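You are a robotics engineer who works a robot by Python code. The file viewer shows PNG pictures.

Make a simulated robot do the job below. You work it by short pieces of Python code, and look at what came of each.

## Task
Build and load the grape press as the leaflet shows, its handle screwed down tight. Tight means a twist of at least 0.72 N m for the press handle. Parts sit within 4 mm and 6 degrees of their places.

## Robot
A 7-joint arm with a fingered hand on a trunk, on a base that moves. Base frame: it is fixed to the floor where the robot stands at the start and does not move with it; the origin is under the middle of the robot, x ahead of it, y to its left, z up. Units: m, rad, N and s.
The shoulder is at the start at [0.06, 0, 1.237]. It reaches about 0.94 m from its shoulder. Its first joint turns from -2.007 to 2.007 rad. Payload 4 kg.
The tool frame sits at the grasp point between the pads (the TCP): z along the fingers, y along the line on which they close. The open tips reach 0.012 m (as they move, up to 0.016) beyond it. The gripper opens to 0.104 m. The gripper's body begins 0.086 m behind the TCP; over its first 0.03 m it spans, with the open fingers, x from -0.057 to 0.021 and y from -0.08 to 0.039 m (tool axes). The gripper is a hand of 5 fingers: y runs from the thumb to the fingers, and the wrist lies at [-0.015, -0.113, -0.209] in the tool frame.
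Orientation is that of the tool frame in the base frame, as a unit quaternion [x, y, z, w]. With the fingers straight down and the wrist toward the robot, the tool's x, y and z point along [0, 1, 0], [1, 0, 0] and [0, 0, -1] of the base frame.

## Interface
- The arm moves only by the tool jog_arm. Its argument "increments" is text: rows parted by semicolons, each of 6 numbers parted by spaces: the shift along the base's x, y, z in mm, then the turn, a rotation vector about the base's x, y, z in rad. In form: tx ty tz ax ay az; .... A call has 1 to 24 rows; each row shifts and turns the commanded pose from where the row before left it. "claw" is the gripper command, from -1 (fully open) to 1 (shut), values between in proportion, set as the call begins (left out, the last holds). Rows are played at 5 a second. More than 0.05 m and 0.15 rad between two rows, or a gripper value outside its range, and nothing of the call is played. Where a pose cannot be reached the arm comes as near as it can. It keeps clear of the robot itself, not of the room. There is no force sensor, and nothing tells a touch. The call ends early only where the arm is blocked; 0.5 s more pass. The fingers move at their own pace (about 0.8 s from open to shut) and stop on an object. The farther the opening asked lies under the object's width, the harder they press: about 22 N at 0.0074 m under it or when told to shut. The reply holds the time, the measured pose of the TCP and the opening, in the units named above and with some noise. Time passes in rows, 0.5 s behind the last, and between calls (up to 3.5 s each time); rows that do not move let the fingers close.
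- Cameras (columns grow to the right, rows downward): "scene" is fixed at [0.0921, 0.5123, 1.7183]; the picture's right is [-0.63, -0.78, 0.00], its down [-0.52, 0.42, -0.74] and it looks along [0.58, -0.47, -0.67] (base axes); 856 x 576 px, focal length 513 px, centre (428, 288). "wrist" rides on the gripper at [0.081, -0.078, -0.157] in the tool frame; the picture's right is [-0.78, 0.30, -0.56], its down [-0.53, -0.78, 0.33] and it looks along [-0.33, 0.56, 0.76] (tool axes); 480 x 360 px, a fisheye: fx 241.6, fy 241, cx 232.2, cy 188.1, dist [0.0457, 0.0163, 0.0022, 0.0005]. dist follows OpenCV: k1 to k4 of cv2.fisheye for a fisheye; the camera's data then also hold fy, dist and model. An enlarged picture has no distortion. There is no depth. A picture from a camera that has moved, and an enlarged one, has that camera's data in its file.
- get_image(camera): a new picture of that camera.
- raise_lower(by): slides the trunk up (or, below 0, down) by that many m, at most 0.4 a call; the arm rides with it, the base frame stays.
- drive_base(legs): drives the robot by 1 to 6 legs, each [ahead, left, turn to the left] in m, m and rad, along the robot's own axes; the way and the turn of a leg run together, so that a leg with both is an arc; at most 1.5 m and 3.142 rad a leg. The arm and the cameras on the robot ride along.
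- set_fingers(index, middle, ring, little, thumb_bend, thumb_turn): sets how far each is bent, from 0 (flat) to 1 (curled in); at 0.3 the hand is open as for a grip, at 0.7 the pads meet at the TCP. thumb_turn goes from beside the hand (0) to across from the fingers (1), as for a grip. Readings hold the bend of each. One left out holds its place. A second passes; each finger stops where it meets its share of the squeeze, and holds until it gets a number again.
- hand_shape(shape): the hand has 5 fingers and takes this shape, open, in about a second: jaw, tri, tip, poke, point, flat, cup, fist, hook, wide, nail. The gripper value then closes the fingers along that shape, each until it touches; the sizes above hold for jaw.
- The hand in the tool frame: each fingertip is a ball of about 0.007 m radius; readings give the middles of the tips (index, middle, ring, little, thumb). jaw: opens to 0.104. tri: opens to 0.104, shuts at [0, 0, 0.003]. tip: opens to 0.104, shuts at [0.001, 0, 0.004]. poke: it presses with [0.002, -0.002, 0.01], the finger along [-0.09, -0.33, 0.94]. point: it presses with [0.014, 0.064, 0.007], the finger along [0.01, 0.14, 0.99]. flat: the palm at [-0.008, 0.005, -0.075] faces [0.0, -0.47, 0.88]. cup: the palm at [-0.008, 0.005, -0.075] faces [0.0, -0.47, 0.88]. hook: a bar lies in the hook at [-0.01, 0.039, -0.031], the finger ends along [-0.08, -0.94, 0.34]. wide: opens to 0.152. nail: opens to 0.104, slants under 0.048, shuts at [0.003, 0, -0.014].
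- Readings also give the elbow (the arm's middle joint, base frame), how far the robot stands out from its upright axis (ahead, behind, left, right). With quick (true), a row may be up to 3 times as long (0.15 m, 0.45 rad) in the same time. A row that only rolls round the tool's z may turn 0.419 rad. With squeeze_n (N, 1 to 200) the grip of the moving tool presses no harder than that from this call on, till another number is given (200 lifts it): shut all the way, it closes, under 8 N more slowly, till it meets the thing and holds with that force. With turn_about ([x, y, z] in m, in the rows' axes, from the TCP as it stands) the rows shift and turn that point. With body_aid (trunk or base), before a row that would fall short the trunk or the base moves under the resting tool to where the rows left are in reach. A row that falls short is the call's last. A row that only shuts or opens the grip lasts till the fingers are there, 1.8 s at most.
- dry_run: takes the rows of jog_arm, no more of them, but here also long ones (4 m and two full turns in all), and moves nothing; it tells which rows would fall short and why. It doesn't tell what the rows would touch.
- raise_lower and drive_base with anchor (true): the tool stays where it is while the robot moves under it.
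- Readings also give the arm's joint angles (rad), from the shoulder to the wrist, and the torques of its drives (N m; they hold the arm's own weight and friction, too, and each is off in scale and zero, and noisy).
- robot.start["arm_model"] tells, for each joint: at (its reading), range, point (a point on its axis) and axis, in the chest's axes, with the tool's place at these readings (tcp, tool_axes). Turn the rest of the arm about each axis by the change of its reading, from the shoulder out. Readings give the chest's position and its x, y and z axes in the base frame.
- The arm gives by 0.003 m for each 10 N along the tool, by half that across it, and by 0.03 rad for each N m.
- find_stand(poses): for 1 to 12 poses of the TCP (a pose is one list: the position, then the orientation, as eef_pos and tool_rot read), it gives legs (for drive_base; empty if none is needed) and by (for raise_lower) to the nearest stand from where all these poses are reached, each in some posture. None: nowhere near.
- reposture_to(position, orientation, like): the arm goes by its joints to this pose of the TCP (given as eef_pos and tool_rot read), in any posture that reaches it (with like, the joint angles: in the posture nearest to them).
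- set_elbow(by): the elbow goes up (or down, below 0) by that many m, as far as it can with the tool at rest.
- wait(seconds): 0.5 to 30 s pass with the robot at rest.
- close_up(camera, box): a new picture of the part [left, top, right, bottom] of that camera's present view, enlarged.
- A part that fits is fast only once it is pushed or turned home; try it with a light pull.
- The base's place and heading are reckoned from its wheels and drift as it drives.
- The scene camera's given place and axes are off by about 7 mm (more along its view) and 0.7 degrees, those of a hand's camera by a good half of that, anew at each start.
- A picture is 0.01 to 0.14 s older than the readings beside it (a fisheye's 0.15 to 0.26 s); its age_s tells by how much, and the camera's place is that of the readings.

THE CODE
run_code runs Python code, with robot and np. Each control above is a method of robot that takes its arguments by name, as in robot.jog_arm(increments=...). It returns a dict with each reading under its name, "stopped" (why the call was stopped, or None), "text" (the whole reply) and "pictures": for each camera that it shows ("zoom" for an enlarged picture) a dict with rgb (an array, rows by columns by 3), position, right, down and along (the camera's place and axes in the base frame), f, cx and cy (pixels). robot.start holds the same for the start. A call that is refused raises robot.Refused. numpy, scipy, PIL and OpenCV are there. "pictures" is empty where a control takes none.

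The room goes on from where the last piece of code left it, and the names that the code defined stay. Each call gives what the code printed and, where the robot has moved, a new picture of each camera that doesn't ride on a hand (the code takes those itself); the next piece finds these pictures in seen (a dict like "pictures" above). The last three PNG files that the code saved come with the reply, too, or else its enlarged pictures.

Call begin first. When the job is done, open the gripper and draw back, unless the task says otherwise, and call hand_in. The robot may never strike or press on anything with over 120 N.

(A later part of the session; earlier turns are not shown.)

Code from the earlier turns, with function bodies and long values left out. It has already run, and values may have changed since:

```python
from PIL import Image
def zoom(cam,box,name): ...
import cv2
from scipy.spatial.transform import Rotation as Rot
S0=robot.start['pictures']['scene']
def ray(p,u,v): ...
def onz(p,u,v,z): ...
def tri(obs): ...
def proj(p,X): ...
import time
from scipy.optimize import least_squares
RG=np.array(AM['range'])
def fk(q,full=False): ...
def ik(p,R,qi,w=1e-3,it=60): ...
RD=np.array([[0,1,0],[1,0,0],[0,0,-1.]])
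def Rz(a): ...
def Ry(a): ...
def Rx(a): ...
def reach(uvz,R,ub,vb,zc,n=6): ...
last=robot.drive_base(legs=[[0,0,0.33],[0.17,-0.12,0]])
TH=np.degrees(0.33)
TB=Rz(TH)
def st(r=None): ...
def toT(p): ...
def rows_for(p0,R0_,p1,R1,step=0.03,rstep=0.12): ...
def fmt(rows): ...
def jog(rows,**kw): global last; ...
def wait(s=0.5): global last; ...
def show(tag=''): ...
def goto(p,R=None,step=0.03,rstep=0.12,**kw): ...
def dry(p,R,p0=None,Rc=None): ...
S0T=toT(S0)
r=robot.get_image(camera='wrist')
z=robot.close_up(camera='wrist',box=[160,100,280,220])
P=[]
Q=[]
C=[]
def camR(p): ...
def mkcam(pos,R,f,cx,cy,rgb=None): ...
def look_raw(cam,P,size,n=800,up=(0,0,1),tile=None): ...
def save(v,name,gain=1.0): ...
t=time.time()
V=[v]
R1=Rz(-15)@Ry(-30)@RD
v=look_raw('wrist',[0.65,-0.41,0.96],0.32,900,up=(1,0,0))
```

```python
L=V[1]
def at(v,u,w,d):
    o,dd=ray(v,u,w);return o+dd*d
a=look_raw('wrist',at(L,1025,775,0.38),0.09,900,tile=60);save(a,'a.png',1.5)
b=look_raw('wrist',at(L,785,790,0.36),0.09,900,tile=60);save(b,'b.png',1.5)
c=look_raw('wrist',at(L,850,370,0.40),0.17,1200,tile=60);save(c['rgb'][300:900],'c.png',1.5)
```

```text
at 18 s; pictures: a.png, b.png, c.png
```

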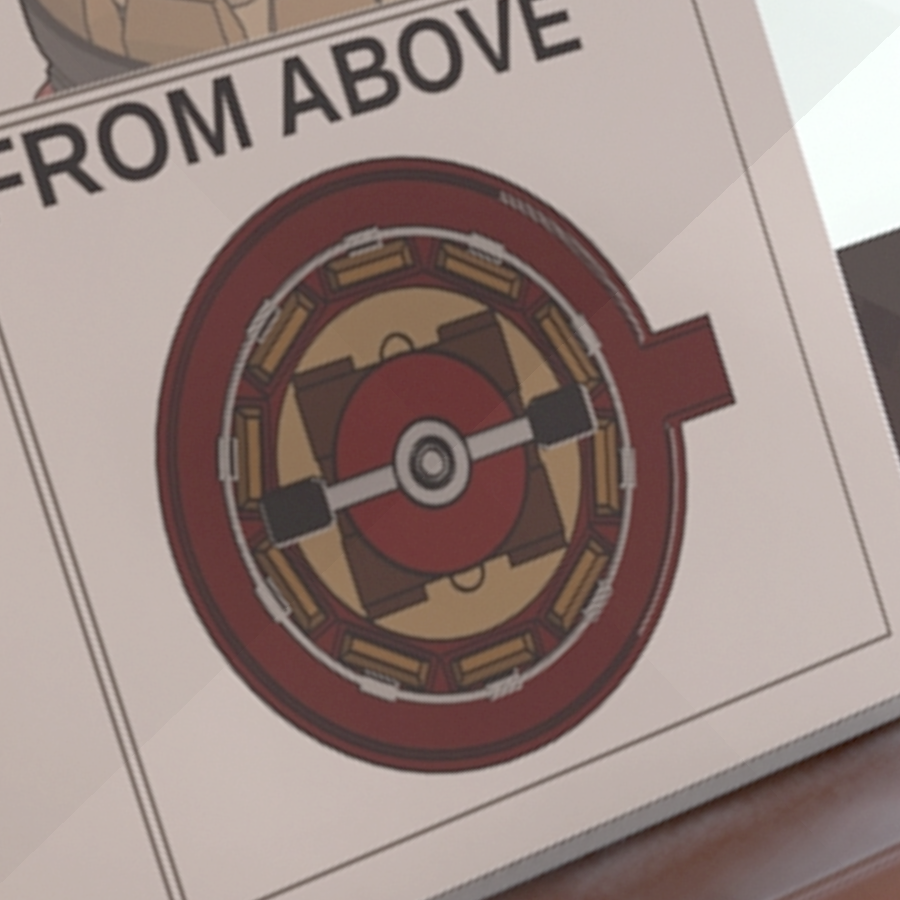

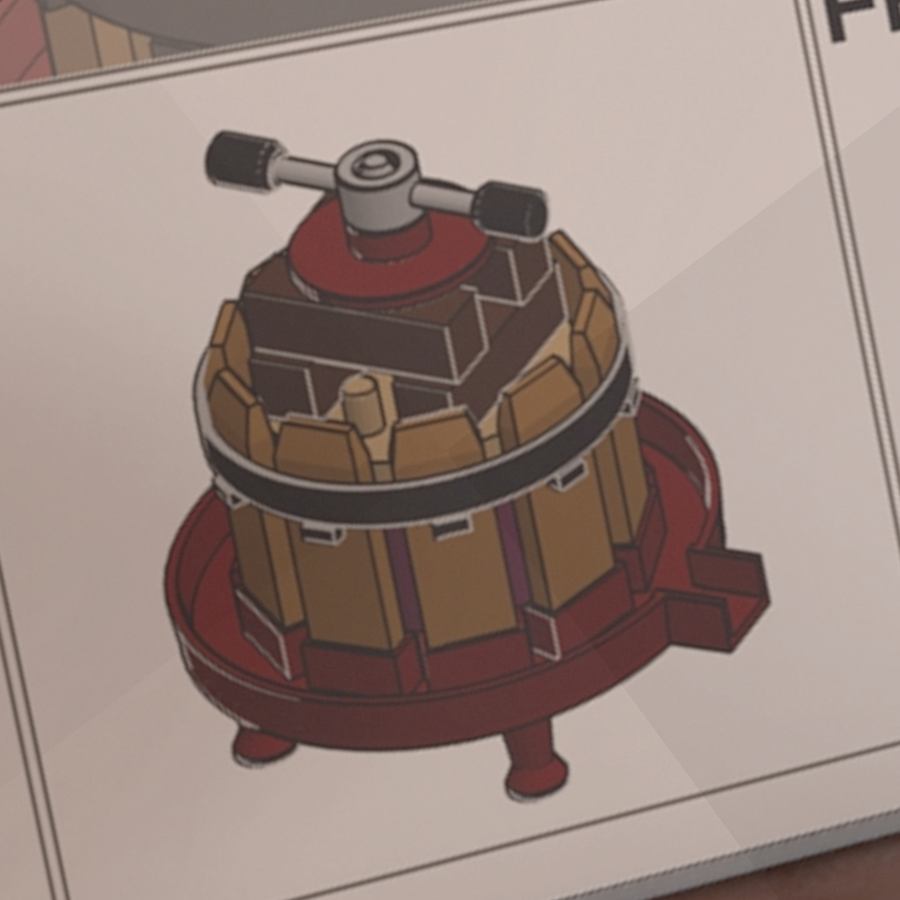

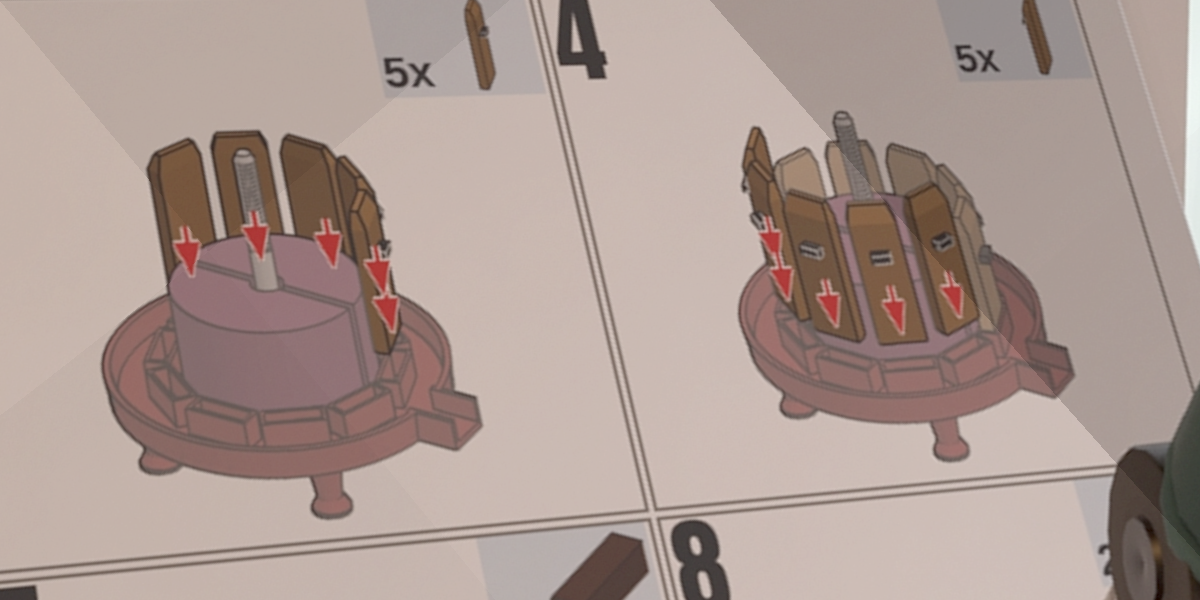

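```python
Cn=np.array(C).mean(0); cam_t0=Cn[3:6]; cam_R0=Cn[6:].reshape(3,3); U,_,Vt=np.linalg.svd(cam_R0);cam_R0=U@Vt
WB=V[0]['base']
def wcam(p,R):
    Rc=R@cam_R0; d=dict(WB); d.update(position=np.array(p)+R@cam_t0,right=Rc[:,0],down=Rc[:,1],along=Rc[:,2]); return d
handpoly=np.array([(238,150),(300,130),(385,155),(430,205),(480,205),(480,360),(355,360),(330,275),(300,265),(205,308),(195,285),(255,222),(238,175)],'f4')
def visible(p,R,pts):
    uv=proj(wcam(p,R),pts)
    return np.array([0<u<480 and 0<v<360 and cv2.pointPolygonTest(handpoly,(float(u),float(v)),False)<0 for u,v in uv])
LP=np.array([[0.78+0.12*s,vv,1.12+0.2*s] for s in(0,.5,1) for vv in(-0.36,-0.53,-0.70)])
cands=[(np.array([0.58,-0.45,1.27]),Rz(-45)@Ry(-25)@RD),
(np.array([0.60,-0.30,1.25]),Rz(-65)@Ry(-30)@RD),
(np.array([0.55,-0.35,1.22]),Rz(-30)@Ry(-20)@Rx(20)@RD),
(np.array([0.60,-0.50,1.33]),Rz(-20)@Ry(-45)@Rx(-25)@RD),
(np.array([0.55,-0.62,1.22]),Rz(5)@Ry(-25)@RD),
(np.array([0.62,-0.40,1.36]),Rz(-60)@Ry(-10)@Rx(20)@RD),
]
for p,R in cands: print(visible(p,R,LP).astype(int),dry(p,R).split('\n')[0])
```

```text
[1 1 1 1 1 1 0 1 1] every row is in reach
[1 1 1 1 1 1 1 1 1] every row is in reach
[1 0 0 1 1 1 1 1 1] every row is in reach
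[0 1 1 1 1 1 1 1 1] every row is in reach
[1 1 1 1 1 0 0 1 1] every row is in reach
[1 1 0 1 1 1 1 1 1] every row is in reach
at 18 s; pictures: scene
```

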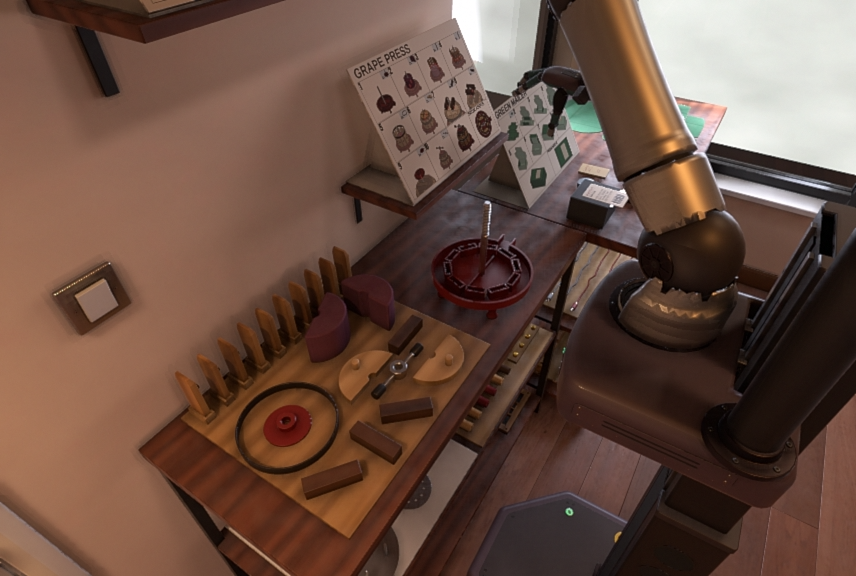

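```python
LV=[V[1]]
for i in [4,3,5,0,2,1]:
    p,R=cands[i]
    d=dry(p,R)
    if not d.startswith('every'): print(i,d);continue
    goto(p,R);wait();show(i)
    v=look_raw('wrist',[0.84,-0.53,1.22],0.46,1100);v['q']=last['joint angles'];v['tau']=last['joint torques'];LV.append(v)
im=np.vstack([np.hstack([cv2.resize(v['rgb'],(400,400)) for v in LV[1+3*j:4+3*j]]) for j in range(2)]);save(im,'a.png')
```

```text
4 p [ 0.5493 -0.6199  1.2217] w 0.104 q [ 0.859  1.037 -0.853  1.339  1.799  1.62  -2.11 ]
goto err [ 0.002  -0.0026 -0.0022] [-0.0088 -0.422  -0.0088]
3 p [ 0.6019 -0.5023  1.3282] w 0.104 q [-0.019  0.529 -1.075  2.234  2.796  1.018 -2.798]
5 p [ 0.6192 -0.3984  1.362 ] w 0.104 q [-0.717 -0.054 -1.381  2.042  2.866 -0.236 -2.442]
goto err [-0.0003 -0.002  -0.0025] [ 0.0126 -0.2708  0.0978]
0 p [ 0.5795 -0.4519  1.2673] w 0.104 q [-1.473 -0.314 -2.194  2.262  0.38  -0.443 -0.546]
2 p [ 0.5508 -0.35    1.222 ] w 0.104 q [-1.532 -0.312 -2.543  2.403 -1.126 -0.63   0.768]
1 would fall short: row 3 (row 3: joint 1, 2 at its end (1 is at the shoulder); short by 0.016 m and 0.192 rad; another posture of the arm reaches the last pose; with body_aid the robot looks for a place from which the rows are in reach)
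fingertips at the last pose, as now bent (base frame): [[0.703, -0.122, 1.276], [0.692, -0.135, 1.275], [0.678, -0.146, 1.279], [0.66, -0.148, 1.294], [0.629, -0.053, 1.218]]
Traceback (most recent call last):
  File "code13", line 9, in <module>
    im=np.vstack([np.hstack([cv2.resize(v['rgb'],(400,400)) for v in LV[1+3*j:4+3*j]]) for j in range(2)]);save(im,'a.png')
ValueError: all the input array dimensions except for the concatenation axis must match exactly, but along dimension 1, the array at index 0 has size 1200 and the array at index 1 has size 800
at 31 s; pictures: scene, 164_zoom.png, 165_zoom.png, 166_zoom.png
```

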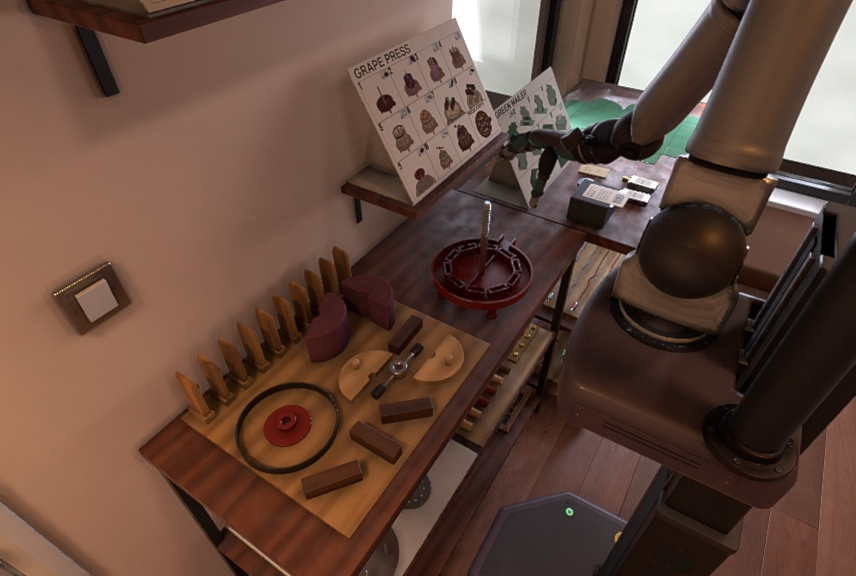

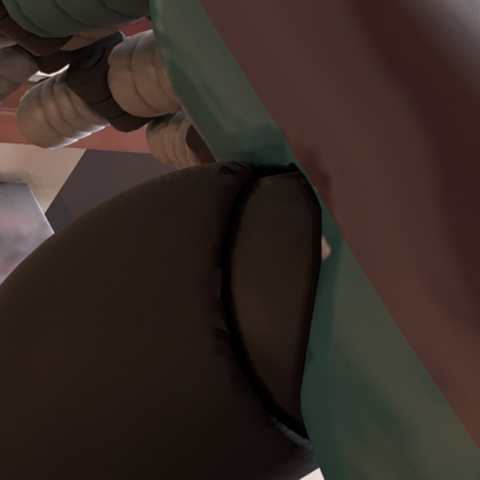

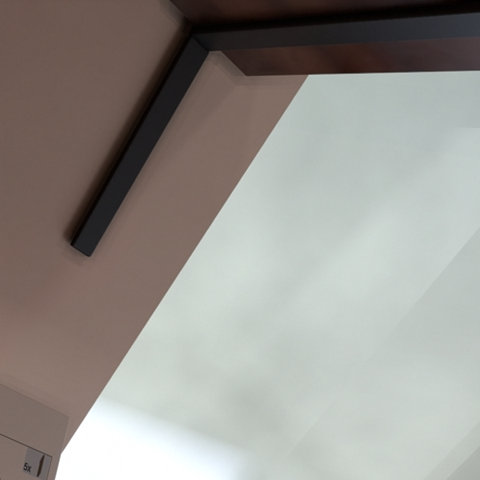

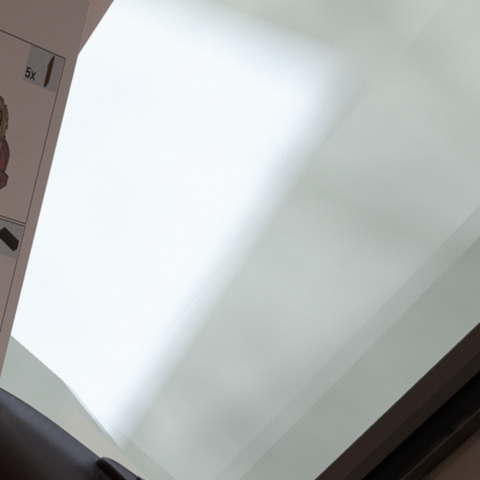

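```python
def gray(v):
    g=cv2.cvtColor(v['rgb'],cv2.COLOR_RGB2GRAY).astype('f4')
    g=np.log(g+8);g=g-cv2.GaussianBlur(g,(0,0),12)
    return np.clip(128+g*130,0,255).astype('u1')
sift=cv2.SIFT_create(6000)
ref=LV[0];g0=gray(ref)
mask=np.zeros_like(g0);cv2.fillPoly(mask,[np.array([(60,195),(1050,195),(1075,400),(975,520),(975,600),(1120,650),(1165,865),(65,1010)])],255)
k0,d0=sift.detectAndCompute(g0,mask)
pts0=cv2.goodFeaturesToTrack(g0,250,0.08,18,mask=mask,blockSize=7)[:,0]
SL=look_raw('scene',[0.84,-0.53,1.22],0.46,900)
def track(v):
    g=gray(v);k,d=sift.detectAndCompute(g,None)
    m=[a for a,b in cv2.BFMatcher().knnMatch(d0,d,k=2) if a.distance<0.8*b.distance]
    A=np.float32([k0[x.queryIdx].pt for x in m]);B=np.float32([k[x.trainIdx].pt for x in m])
    Hm,inl=cv2.findHomography(A,B,cv2.RANSAC,2.5)
    gw=cv2.warpPerspective(g,Hm,g0.shape[::-1],flags=cv2.INTER_CUBIC|cv2.WARP_INVERSE_MAP)
    p1,s,e=cv2.calcOpticalFlowPyrLK(g0,gw,pts0,None,winSize=(25,25),maxLevel=1)
    ok=(s[:,0]>0)&(np.linalg.norm(p1-pts0,axis=1)<2.5)&(e[:,0]<18)
    print(inl.sum(),ok.sum(),np.std((p1-pts0)[ok],0))
    return cv2.perspectiveTransform(p1[None],Hm)[0],ok
TR=[(pts0,np.ones(len(pts0),bool))]+[track(v) for v in LV[1:]]
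TS=track(SL)
def corr(v,x):
    Rr=v['rawR'];dR=Rr@Rot.from_rotvec(x[:3]).as_matrix()@Rr.T
    return mkcam(v['rawp']+Rr@x[3:6],dR@v['Rv'],v['f'],v['cx'],v['cy'],v['rgb'])
def rays(c,uv):
    D=c['along']+np.outer((uv[:,0]-c['cx'])/c['f'],c['right'])+np.outer((uv[:,1]-c['cy'])/c['f'],c['down'])
    return D/np.linalg.norm(D,axis=1)[:,None]
good=np.sum([o for _,o in TR],0)>=4
def solvepts(cs):
    A=np.zeros((len(pts0),3,3));b=np.zeros((len(pts0),3))
    for c,(uv,ok) in zip(cs,TR):
        D=rays(c,uv);M=(np.eye(3)-D[:,:,None]*D[:,None,:])*ok[:,None,None];A+=M;b+=M@c['position']
    return np.linalg.solve(A+1e-9*np.eye(3),b[...,None])[...,0]
def res(x,ret=False):
    cs=[corr(v,x) for v in LV];X=solvepts(cs)
    r=[(proj(c,X)-uv)[ok&good]/c['f']*1000 for c,(uv,ok) in zip(cs,TR)]
    if ret:return r,X
    return np.r_[np.concatenate(r).ravel()/10,x[:3]/0.01,x[3:]/0.006]
print([np.round(np.sqrt((a**2).mean()),2) for a in res(np.zeros(6),True)[0]])
s=least_squares(res,np.zeros(6),x_scale=0.01);print(s.x)
r,XL=res(s.x,True);print([(np.round(a.mean(0),2),np.round(a.std(0),2)) for a in r])
save(np.vstack([np.hstack([cv2.resize(v['rgb'],(300,300)) for v in LV[3*j:3+3*j]]) for j in range(2)]),'a.png')
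```

```text
961 225 [0.247  0.1608]
710 235 [0.3045 0.133 ]
601 236 [0.2915 0.2078]
736 243 [0.2399 0.1264]
650 192 [0.1841 0.1526]
128 210 [0.3087 0.2352]
[np.float64(1.63), np.float64(1.71), np.float64(7.34), np.float64(4.03), np.float64(2.17), np.float64(2.88)]
[-0.0059 -0.0077 -0.0036 -0.0018  0.0051 -0.0077]
[(array([-0.64, -1.11]), array([1.05, 0.83])), (array([-0.02,  0.1 ]), array([0.27, 0.52])), (array([1.1, 0.4]), array([0.58, 0.57])), (array([ 0.51, -0.26]), array([0.21, 0.41])), (array([-1.2 , -0.19]), array([0.29, 0.33])), (array([0.29, 1.07]), array([0.25, 0.45]))]
at 31 s; pictures: a.png
```

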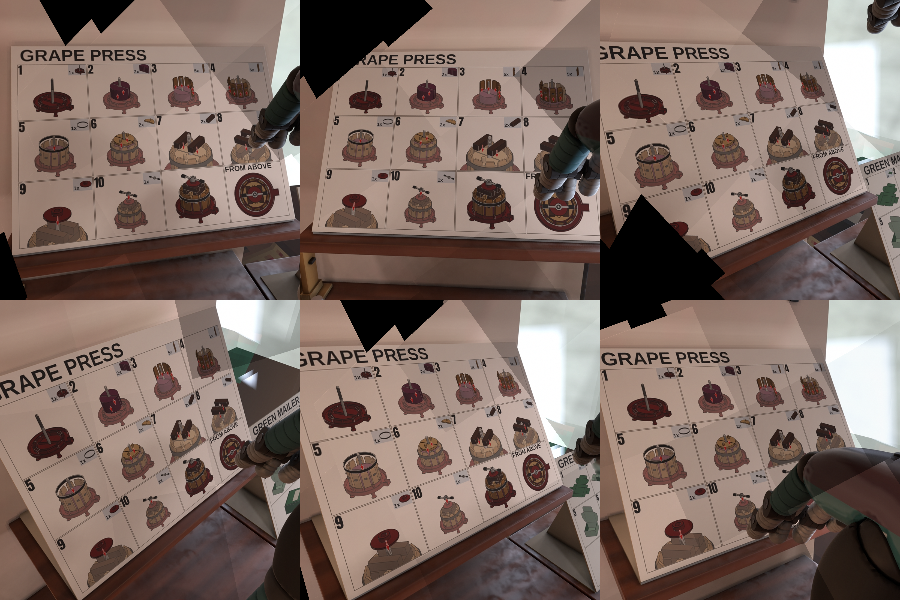

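```python
XC=s.x.copy()
def chest():
    return TB.T@np.array(last['chest position']), TB.T@np.array(last['chest axes']).T
def ikT(p,R,qi):
    c,Rc=chest(); return ik(Rc.T@(np.array(p)-c),Rc.T@R,qi)
def fkT(q):
    c,Rc=chest(); p,R,pts,axs=fk(q,True); return c+Rc@p,Rc@R,c+pts@Rc.T
def ana(p,R,c=None):
    """elbow-up postures with swivel psi; returns list of q"""
    c0,Rc=chest(); c=c0 if c is None else np.array(c)
    pl=Rc.T@(np.array(p)-c);Rl=Rc.T@R
    W=pl+Rl@np.array([-0.0152,-0.113,-0.209]);S=np.array([0.0593,0,0]);d=W-S;L=np.linalg.norm(d)
    if L>0.698:return []
    out=[]
    n=d/L;up=np.array([0,0,1.])-n*n[2];up/=np.linalg.norm(up);sd=np.cross(n,up);h=np.sqrt(0.35**2-L*L/4)
    Rz0=fk(np.zeros(7))[1]
    for psi in np.radians([0,15,-15,30,-30,45,-45,60,-60]):
        E=d/2+h*(np.cos(psi)*up+np.sin(psi)*sd)
        e=E/0.35
        for sg in (1,-1):
            q2=sg*np.arccos(np.clip(e[2],-1,1));az=np.arctan2(sg*e[1],sg*e[0]);q1=-az
            A=Rot.from_euler('ZY',[az,q2]).as_matrix();f=A.T@(d-E)/0.35
            q3=np.arctan2(f[1],f[0]);q4=np.arccos(np.clip(f[2],-1,1))
            B=A@Rot.from_euler('ZY',[q3,q4]).as_matrix()
            a=Rot.from_matrix(B.T@Rl@Rz0.T).as_euler('ZYZ')
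            wr=lambda x:(x+np.pi)%(2*np.pi)-np.pi
            for w3 in (a,np.array([wr(a[0]+np.pi),-a[1],wr(a[2]+np.pi)])):
                q=np.r_[q1,q2,q3,q4,w3]
                m=np.minimum(q-RG[:,0],RG[:,1]-q).min()
                if m>0.03: out.append((np.degrees(psi),m,q))
    return out
def bestq(p,R,c=None,sgn=None):
    o=[x for x in ana(p,R,c) if sgn is None or x[2][5]*sgn>0]
    if not o:return None
    return min(o,key=lambda x:abs(x[0])/60+2*max(0,0.7-x[1])+2*max(0,0.4-abs(x[2][5])))[2]
def repo(p,R,like=None,sgn=None):
    global last
    like=bestq(p,R,sgn=sgn) if like is None else like
    last=robot.reposture_to(position=[float(x) for x in TB@np.array(p)],orientation=[float(x) for x in Rot.from_matrix(TB@R).as_quat()],like=[float(x) for x in like])
    if last['stopped']:print('STOPPED',last['stopped'])
    show('repo')
print(chest())
for y in range(-180,180,30):
    o=[x for x in ana([0.65,-0.41,1.05],Rz(y)@RD) if x[0]==0]
    print(y,[np.round(x[2],2) for x in o], np.abs(fkT(o[0][2])[0]-[0.65,-0.41,1.05]).max() if o else None)
```

```text
(array([ 0.1713, -0.1212,  1.3364]), array([[ 1.    , -0.012 ,  0.0003],
       [ 0.012 ,  1.    , -0.0002],
       [-0.0004,  0.0002,  1.    ]]))
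-180 [array([ 0.49,  1.17, -0.  ,  1.06, -0.28,  1.5 ,  2.77])] 0.0002989284883869736
-150 [array([ 0.42,  1.07,  0.  ,  1.28, -0.53,  1.26,  2.5 ]), array([ 0.42,  1.07,  0.  ,  1.28,  2.61, -1.26, -0.64])] 0.00016223221629829698
-120 [array([ 0.39,  0.96,  0.  ,  1.53, -0.82,  0.95,  2.31]), array([ 0.39,  0.96,  0.  ,  1.53,  2.32, -0.95, -0.83])] 0.00014224501009019175
-90 [array([ 0.42,  0.87,  0.  ,  1.75, -1.24,  0.62,  2.24]), array([ 0.42,  0.87,  0.  ,  1.75,  1.9 , -0.62, -0.9 ])] 0.00019594708336112543
-60 [array([ 0.53,  0.82, -0.  ,  1.89, -1.98,  0.34,  2.44]), array([ 0.53,  0.82, -0.  ,  1.89,  1.16, -0.34, -0.7 ])] 0.0002626806336890608
-30 [array([ 0.68,  0.81, -0.  ,  1.9 ,  2.76,  0.23, -2.88]), array([ 0.68,  0.81, -0.  ,  1.9 , -0.38, -0.23,  0.26])] 0.00028691470065644875
0 [array([ 0.79,  0.85,  0.  ,  1.79,  1.55,  0.44, -2.22]), array([ 0.79,  0.85,  0.  ,  1.79, -1.59, -0.44,  0.92])] 0.0004716052710378449
30 [array([ 0.84,  0.94, -0.  ,  1.58,  1.02,  0.76, -2.17]), array([ 0.84,  0.94, -0.  ,  1.58, -2.12, -0.76,  0.98])] 0.0005602761565949299
60 [array([ 0.82,  1.05, -0.  ,  1.33,  0.71,  1.09, -2.3 ]), array([ 0.82,  1.05, -0.  ,  1.33, -2.43, -1.09,  0.84])] 0.0005395686955748102
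90 [array([ 0.76,  1.15,  0.  ,  1.1 ,  0.47,  1.39, -2.52]), array([ 0.76,  1.15,  0.  ,  1.1 , -2.68, -1.39,  0.62])] 0.0004252963308774005
120 [array([ 0.67,  1.22, -0.  ,  0.94,  0.23,  1.58, -2.82])] 0.0004292711464349286
150 [] None
at 31 s; pictures: none, as the robot has not moved
```

```python
def onu(p,u,v,U):
    o,d=ray(p,u,v); return o+d*(U-o[0])/d[0]
print('bracket low',onu(S0T,112,95,0.97),'bracket top',onu(S0T,82,28,0.97),'shelf back corner',onu(S0T,30,12,0.97),'switch',onu(S0T,93,298,0.97))
zs=onu(S0T,30,12,0.97)[2];print('shelf front corner',onz(S0T,143,43,zs),onz(S0T,282,0,zs))
b=LV[0]['base'];print('right bracket',onu(b,305,52,0.97),onu(b,335,18,0.97));zs=onu(b,335,18,0.97)[2];print(onz(b,432,60,zs),onz(b,395,0,zs))
def look(cam,P,size,n=800,up=(1,0,0),tile=None):
    v=look_raw(cam,P,size,n,up,tile);v['q']=last['joint angles'];v['tau']=last['joint torques'];v['tips']=np.array(last['fingertips'])
    c=corr(v,XC if cam=='wrist' else XS)
    v.update({k:c[k] for k in('position','right','down','along')});return v
XS=np.zeros(6)
PC=np.array([0.65,-0.41,0.95]);PV=[]
repo([0.55,-0.50,1.22],RD,sgn=1)
goto([0.56,-0.51,1.18],RD);wait()
PV.append(look('wrist',PC,0.30,1000));save(PV[-1],'a.png',1.5)
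```

```text
bracket low [0.97   0.1061 1.4522] bracket top [0.97   0.1086 1.5351] shelf back corner [0.97   0.1565 1.5627] switch [0.97   0.251  1.1973]
shelf front corner [0.7652 0.1578 1.5627] [ 0.7687 -0.0336  1.5627]
right bracket [ 0.97   -0.7103  1.4662] [ 0.97   -0.7071  1.566 ]
[ 0.7472 -0.7557  1.566 ] [ 0.7723 -0.6505  1.566 ]
repo p [ 0.5507 -0.5016  1.2205] w 0.104 q [ 1.098  0.497 -0.009  1.73   0.859  0.787 -1.684]
at 39 s; pictures: scene, a.png
```

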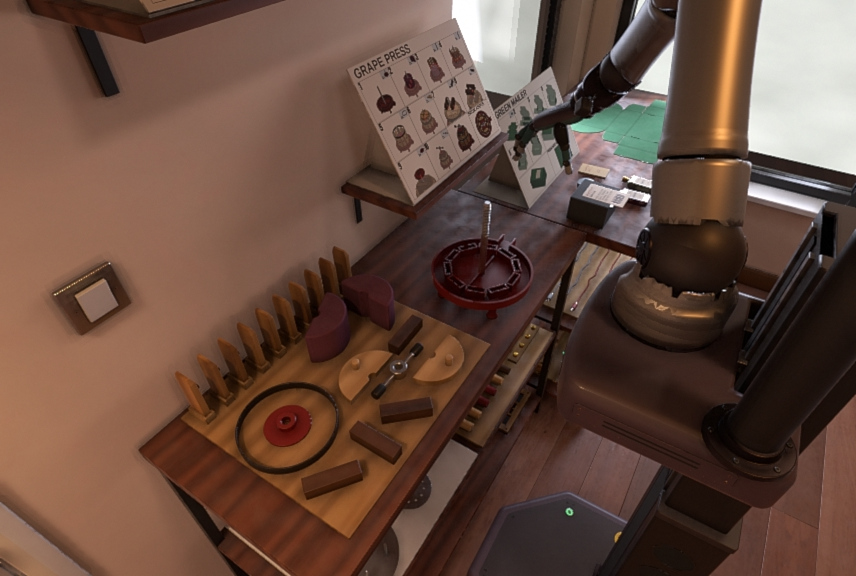

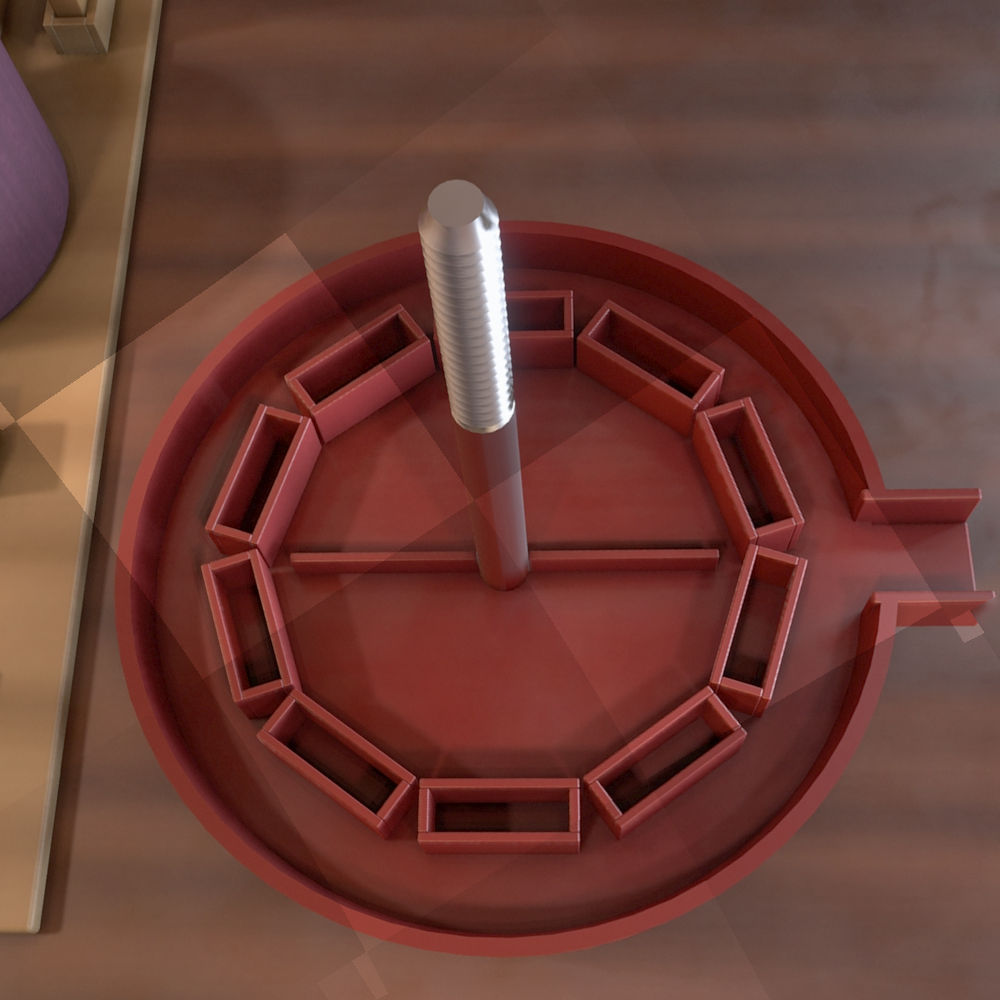

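```python
def go(p,R=None,**kw):
    R=st()[1] if R is None else R
    d=dry(p,R)
    if not d.startswith('every'): raise Exception(d)
    return goto(p,R,**kw)
go([0.66,-0.60,1.18],Rz(80)@RD);wait();show()
PV.append(look('wrist',PC,0.30,1000));save(PV[-1],'a.png',1.5)
go([0.56,-0.45,1.20],Rz(10)@RD);show()
go([0.56,-0.33,1.18],Rz(-80)@RD);wait();show()
PV.append(look('wrist',PC,0.30,1000));save(PV[-1],'b.png',1.5)
go([0.625,-0.305,1.18],Rz(-150)@RD);wait();show()
PV.append(look('wrist',PC,0.30,1000));save(PV[-1],'c.png',1.5)
```

```text
Traceback (most recent call last):
  File "code17", line 7, in <module>
    go([0.66,-0.60,1.18],Rz(80)@RD);wait();show()
    ~~^^^^^^^^^^^^^^^^^^^^^^^^^^^^^
  File "code17", line 5, in go
    if not d.startswith('every'): raise Exception(d)
                                  ^^^^^^^^^^^^^^^^^^
Exception: would fall short: row 4 (row 4: joint 4 at its end (1 is at the shoulder); short by 0.018 m and 0.192 rad; no clear posture reaches the last pose from here; it does with the base 0.071 m ahead and -0.071 to the left; it does with the tool turned by [-0.314, -0.419, 0.0] rad about the base axes; with body_aid the robot looks for a place from which the rows are in reach)
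fingertips at the last pose, as now bent (base frame): [[0.804, -0.297, 1.177], [0.821, -0.293, 1.176], [0.838, -0.291, 1.18], [0.853, -0.29, 1.199], [0.829, -0.412, 1.179]]
at 39 s; pictures: scene
```

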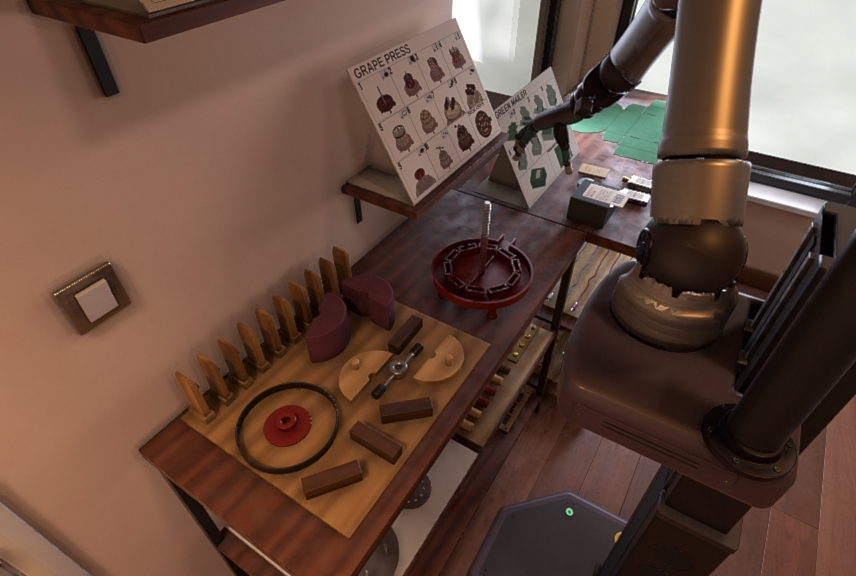

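```python
go([0.63,-0.55,1.18],Rz(55)@RD);wait();show()
PV.append(look('wrist',PC,0.30,1000));save(PV[-1],'a.png',1.5)
go([0.56,-0.45,1.20],Rz(10)@RD);show()
go([0.56,-0.33,1.18],Rz(-80)@RD);wait();show()
PV.append(look('wrist',PC,0.30,1000));save(PV[-1],'b.png',1.5)
go([0.625,-0.305,1.18],Rz(-150)@RD);wait();show()
PV.append(look('wrist',PC,0.30,1000));save(PV[-1],'c.png',1.5)
```

```text
p [ 0.6305 -0.5513  1.1804] w 0.104 q [ 1.049  1.056  0.105  0.859  0.504  1.496 -2.044]
 p [ 0.5583 -0.4489  1.1985] w 0.104 q [ 1.11   0.49   0.087  1.82   0.848  0.77  -1.81 ]
goto err [ 0.0045 -0.0003  0.0012] [-0.6855  0.0534  0.1654]
 p [ 0.5641 -0.3303  1.1815] w 0.104 q [-0.777  0.963 -1.445  2.203  0.955  0.489  0.236]
 p [ 0.6251 -0.3031  1.1807] w 0.104 q [-0.539  1.415 -1.576  1.562  0.778  1.595  1.595]
at 51 s; pictures: scene, a.png, b.png, c.png
```

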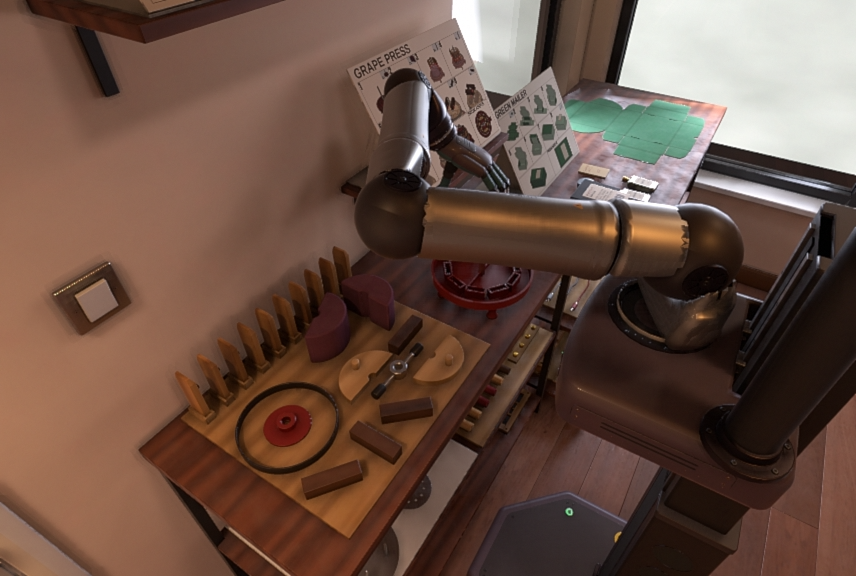

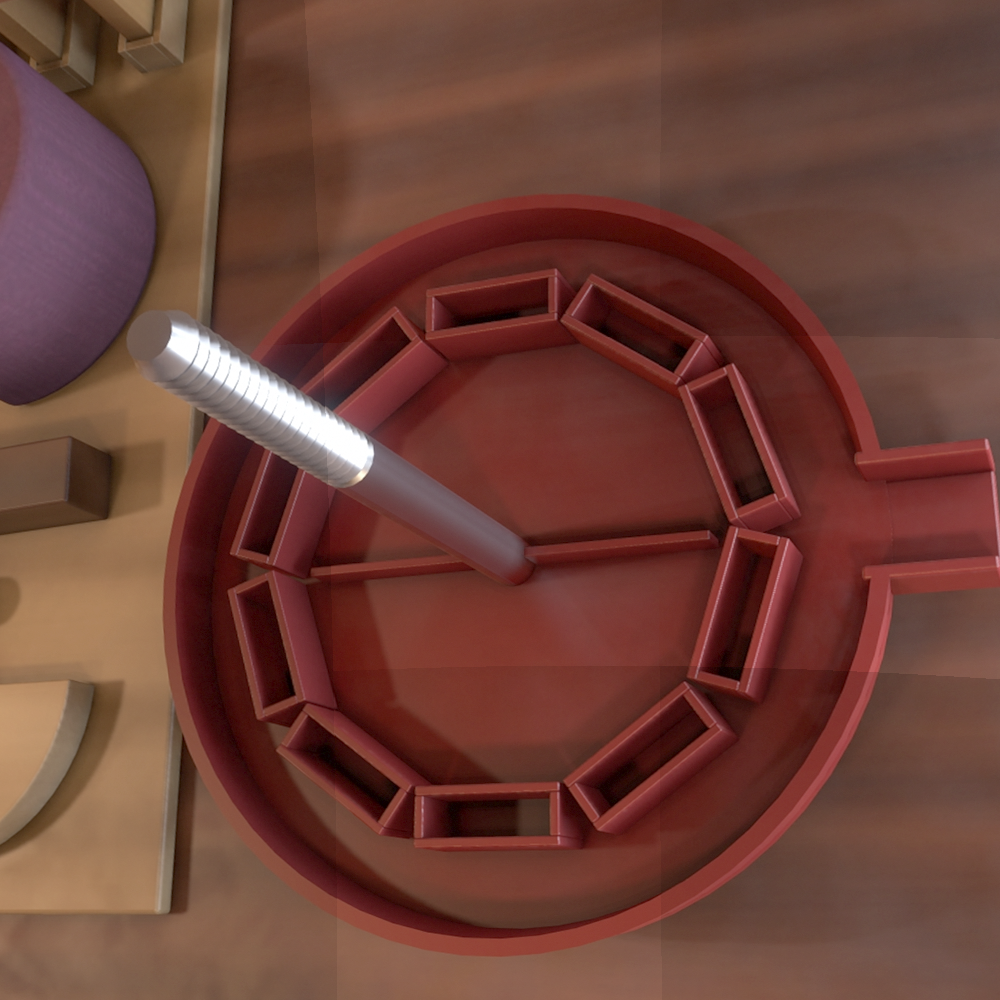

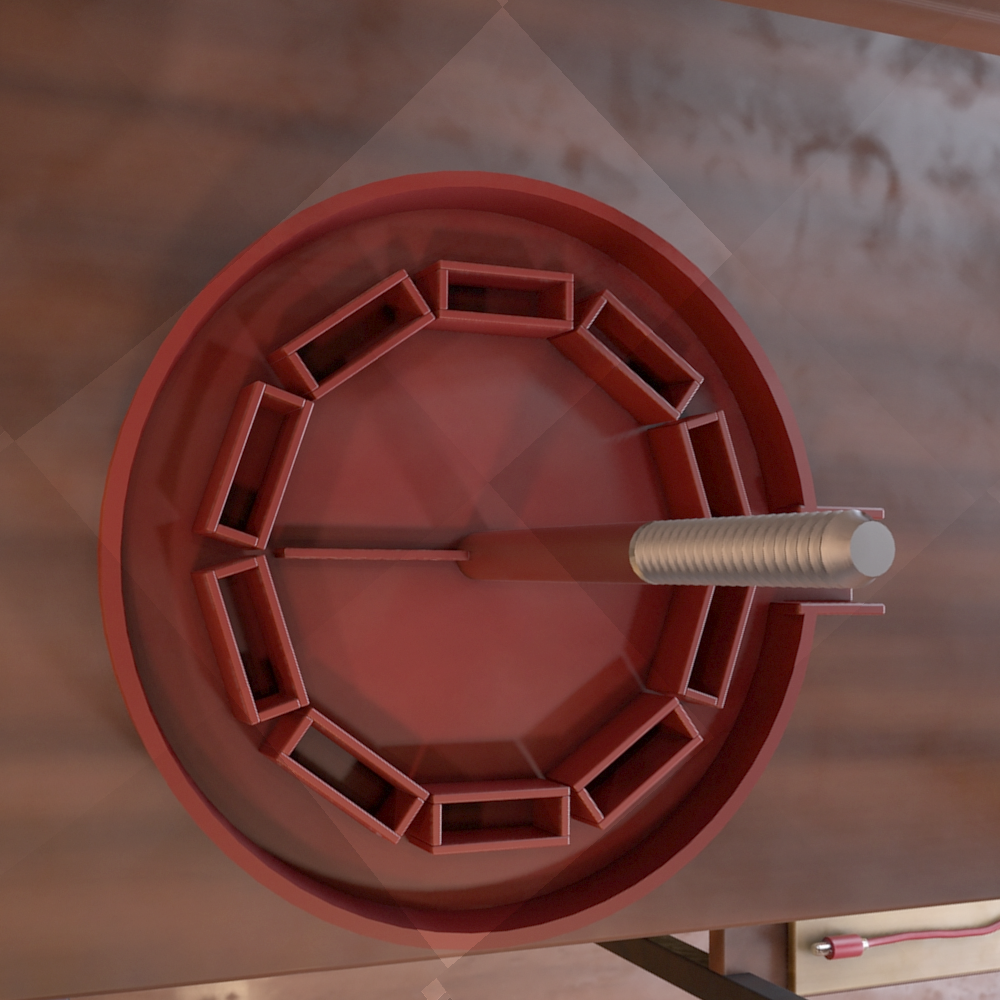

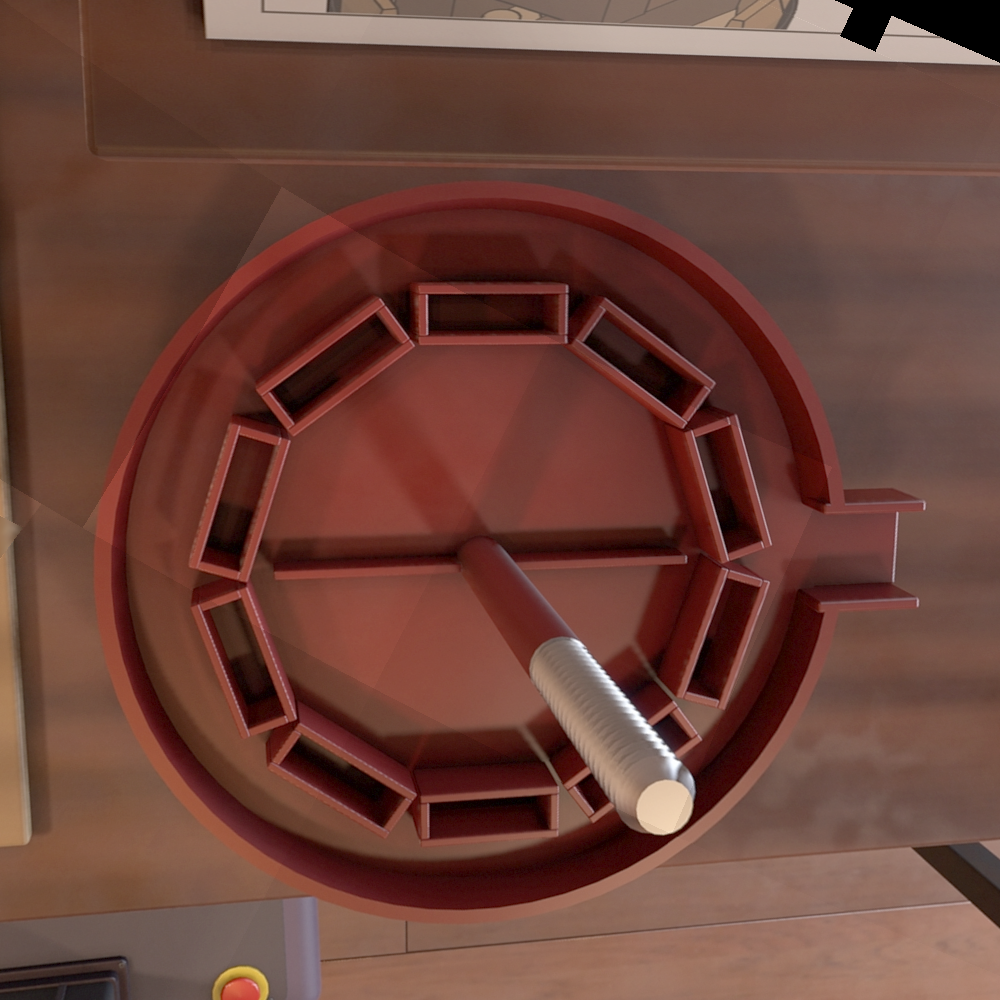

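```python
obs=dict(top=[(456,203),(150,335),(872,548),(665,807)],
 nl=[(419,853),(416,848),(441,846),(421,838)],nr=[(580,852),(561,848),(569,843),(558,830)],
 nli=[(420,779),(415,786),(434,794),(420,795)],
 fr=[(572,291),(556,269),(574,273),(567,284)],
 spout=[(981,489),(989,440),(885,509),(926,503)])
for k,o in obs.items(): print(k,tri([(v,*q) for v,q in zip(PV,o)]))
print('rib L',tri([(PV[0],292,557),(PV[2],285,553),(PV[3],275,575)]))
print('rib R',tri([(PV[0],718,553),(PV[1],711,535),(PV[3],686,559)]))
print('floor at rib R',tri([(PV[0],716,571),(PV[1],718,547)]))
print('mat corner',tri([(PV[0],38,932),(PV[1],168,912),(PV[3],30,843),(corr(V[0],XC),890,821)]))
print('shelf corner',onz(PV[3],95,155,1.10))
```

```text
top (array([ 0.6328, -0.4073,  1.1122]), array([0.0012, 0.0008, 0.0013, 0.0006]))
nl (array([ 0.5414, -0.3843,  0.9278]), array([0.0043, 0.002 , 0.0042, 0.0023]))
nr (array([ 0.5402, -0.4303,  0.9269]), array([0.0029, 0.0017, 0.0022, 0.002 ]))
nli (array([ 0.5594, -0.3835,  0.9303]), array([0.0014, 0.0008, 0.0014, 0.0006]))
fr (array([ 0.7244, -0.4311,  0.93  ]), array([0.0017, 0.0009, 0.0019, 0.0006]))
spout (array([ 0.6501, -0.5586,  0.9262]), array([0.0012, 0.0006, 0.0015, 0.0003]))
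rib L (array([ 0.6334, -0.3393,  0.9186]), array([0.0009, 0.001 , 0.0003]))
rib R (array([ 0.6322, -0.4756,  0.9185]), array([0.0005, 0.0004, 0.0007]))
floor at rib R (array([ 0.6299, -0.4753,  0.9092]), array([0.0009, 0.0009]))
mat corner (array([ 0.524 , -0.2509,  0.8644]), array([0.0016, 0.0008, 0.0015, 0.0015]))
shelf corner [ 0.753  -0.3087  1.1   ]
at 51 s; pictures: none, as the robot has not moved
```

```python
from scipy.ndimage import map_coordinates
def seg(a,b,n=8,m=0.15):
    a=np.array(a,float);b=np.array(b,float);s=np.linspace(m,1-m,n)[:,None]
    return a+(b-a)*s,np.tile((b-a)/np.linalg.norm(b-a),(n,1))
def arc(c,r,a0=0,a1=360,n=60,R=np.eye(3)):
    t=np.radians(np.linspace(a0,a1,n,endpoint=(a1-a0)%360!=0))
    return np.array(c)+r*np.c_[np.cos(t),np.sin(t),0*t]@R.T,np.c_[-np.sin(t),np.cos(t),0*t]@R.T
def poly(pts,n=8,m=0.15,closed=True):
    L=[seg(pts[i],pts[(i+1)%len(pts)],n,m) for i in range(len(pts)-(0 if closed else 1))];return cat(L)
def cat(L): return np.vstack([a for a,b in L]),np.vstack([b for a,b in L])
def logim(v):
    if 'lg' not in v: v['lg']=cv2.GaussianBlur(np.log(v['rgb'].astype('f4')+10),(0,0),1.0)
    return v['lg']
def edges(v,c,P,T,k):
    uv=proj(c,P);t=proj(c,P+1e-4*T)-uv;t/=np.linalg.norm(t,axis=1)[:,None]+1e-12;nr=np.c_[-t[:,1],t[:,0]]
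    s=np.arange(-k-1,k+1.01,0.5);lg=logim(v);pr=0
    for o in(-2,0,2):
        Q=uv[:,None,:]+nr[:,None,:]*s[None,:,None]+o*t[:,None,:]
        pr=pr+np.stack([map_coordinates(lg[...,ch],[Q[...,1],Q[...,0]],order=1,mode='nearest') for ch in range(3)],-1)/3
    g=np.linalg.norm(pr[:,2:]-pr[:,:-2],axis=2);s=s[1:-1]
    pk=(g[:,1:-1]>=g[:,:-2])&(g[:,1:-1]>=g[:,2:])
    sc=g[:,1:-1]*pk*np.exp(-0.5*(s[1:-1]/(0.8*k))**2);i=sc.argmax(1)+1;j=np.arange(len(P))
    a,b,cc=g[j,i-1],g[j,i],g[j,i+1];d=0.5*(a-cc)/np.minimum(a-2*b+cc,-1e-9)*0.5
    off=s[i]+np.clip(d,-.5,.5);h,w_=lg.shape[:2]
    ok=(sc.max(1)>0.012)&(uv[:,0]>3)&(uv[:,1]>3)&(uv[:,0]<w_-4)&(uv[:,1]<h-4)
    return uv+nr*off[:,None],nr,ok*np.minimum(1,b/0.05)
def efit(model,x0,views,ks=(10,6,4,3),sig=None,camf=None,verbose=True):
    x=np.array(x0,float);x0=x.copy()
    camf=camf or (lambda x,i:views[i])
    for k in ks:
        E=[edges(v,camf(x,i),*model(x,camf(x,i)),k) for i,v in enumerate(views)]
        def f(x):
            r=[]
            for i,(tg,nr,w) in enumerate(E):
                c=camf(x,i);r.append(((proj(c,model(x,c)[0])-tg)*nr).sum(1)*w)
            if sig is not None:r.append((x-x0)/np.array(sig))
            return np.concatenate(r)
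        s=least_squares(f,x,loss='cauchy',f_scale=max(1,k/4),x_scale='jac');x=s.x
    if verbose:print('fit med|r| px',np.round(np.median(np.abs(s.fun[s.fun!=0])),2),'inl',np.round(np.mean((np.abs(s.fun)<1.5)&(s.fun!=0)),2))
    return x
def draw(v,P,col=(0,255,0),im=None,r=1,gain=1.4):
    if im is None: im=(255*(v['rgb']/255.)**(1/gain)).astype('u1').copy()
    for u,w in proj(v,P):
        if abs(u)<5000 and abs(w)<5000: cv2.circle(im,(int(round(u*4)),int(round(w*4))),r*4,col,-1,cv2.LINE_AA,2)
    return im
def sockm(x,c=None):
    cu,cv_,z,yaw,rm,t,l,w=x[:8];L=[]
    for k in range(10):
        R=Rz(yaw+36*k)
        for e in(0,w):
            L.append(poly([np.array([cu,cv_,z])+R@[rm+a*(t/2+e),b*(l/2+e),0] for a,b in[(-1,-1),(-1,1),(1,1),(1,-1)]],5,0.2))
    return cat(L)
x=np.array([0.6328,-0.4073,0.930,0,0.0825,0.012,0.042,0.003])
for v in PV: print(efit(sockm,x,[v],ks=(6,4,3),sig=[1,1,1e-6,100,1,1,1,1]))
xs=efit(sockm,x,PV,ks=(6,4,3));print(xs)
save(np.hstack([draw(v,sockm(xs)[0])[200:900,150:850] for v in PV[:2]]),'a.png');save(np.hstack([draw(v,sockm(xs)[0])[200:900,150:850] for v in PV[2:]]),'b.png')
```

```text
fit med|r| px 0.21 inl 0.94
[ 0.6316 -0.4069  0.93   -0.3937  0.0826  0.0124  0.0406  0.003 ]
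fit med|r| px 0.22 inl 0.93
[ 0.6327 -0.4065  0.93   -0.4429  0.0827  0.0124  0.0406  0.0031]
fit med|r| px 0.17 inl 0.96
[ 0.6338 -0.4083  0.93   -0.4803  0.083   0.0126  0.041   0.0029]
fit med|r| px 0.24 inl 0.93
[ 0.6333 -0.4074  0.93   -0.3774  0.0827  0.0126  0.0408  0.0029]
fit med|r| px 1.14 inl 0.58
[ 0.6334 -0.4074  0.9308 -0.4017  0.0827  0.0127  0.0408  0.0029]
at 51 s; pictures: a.png, b.png
```

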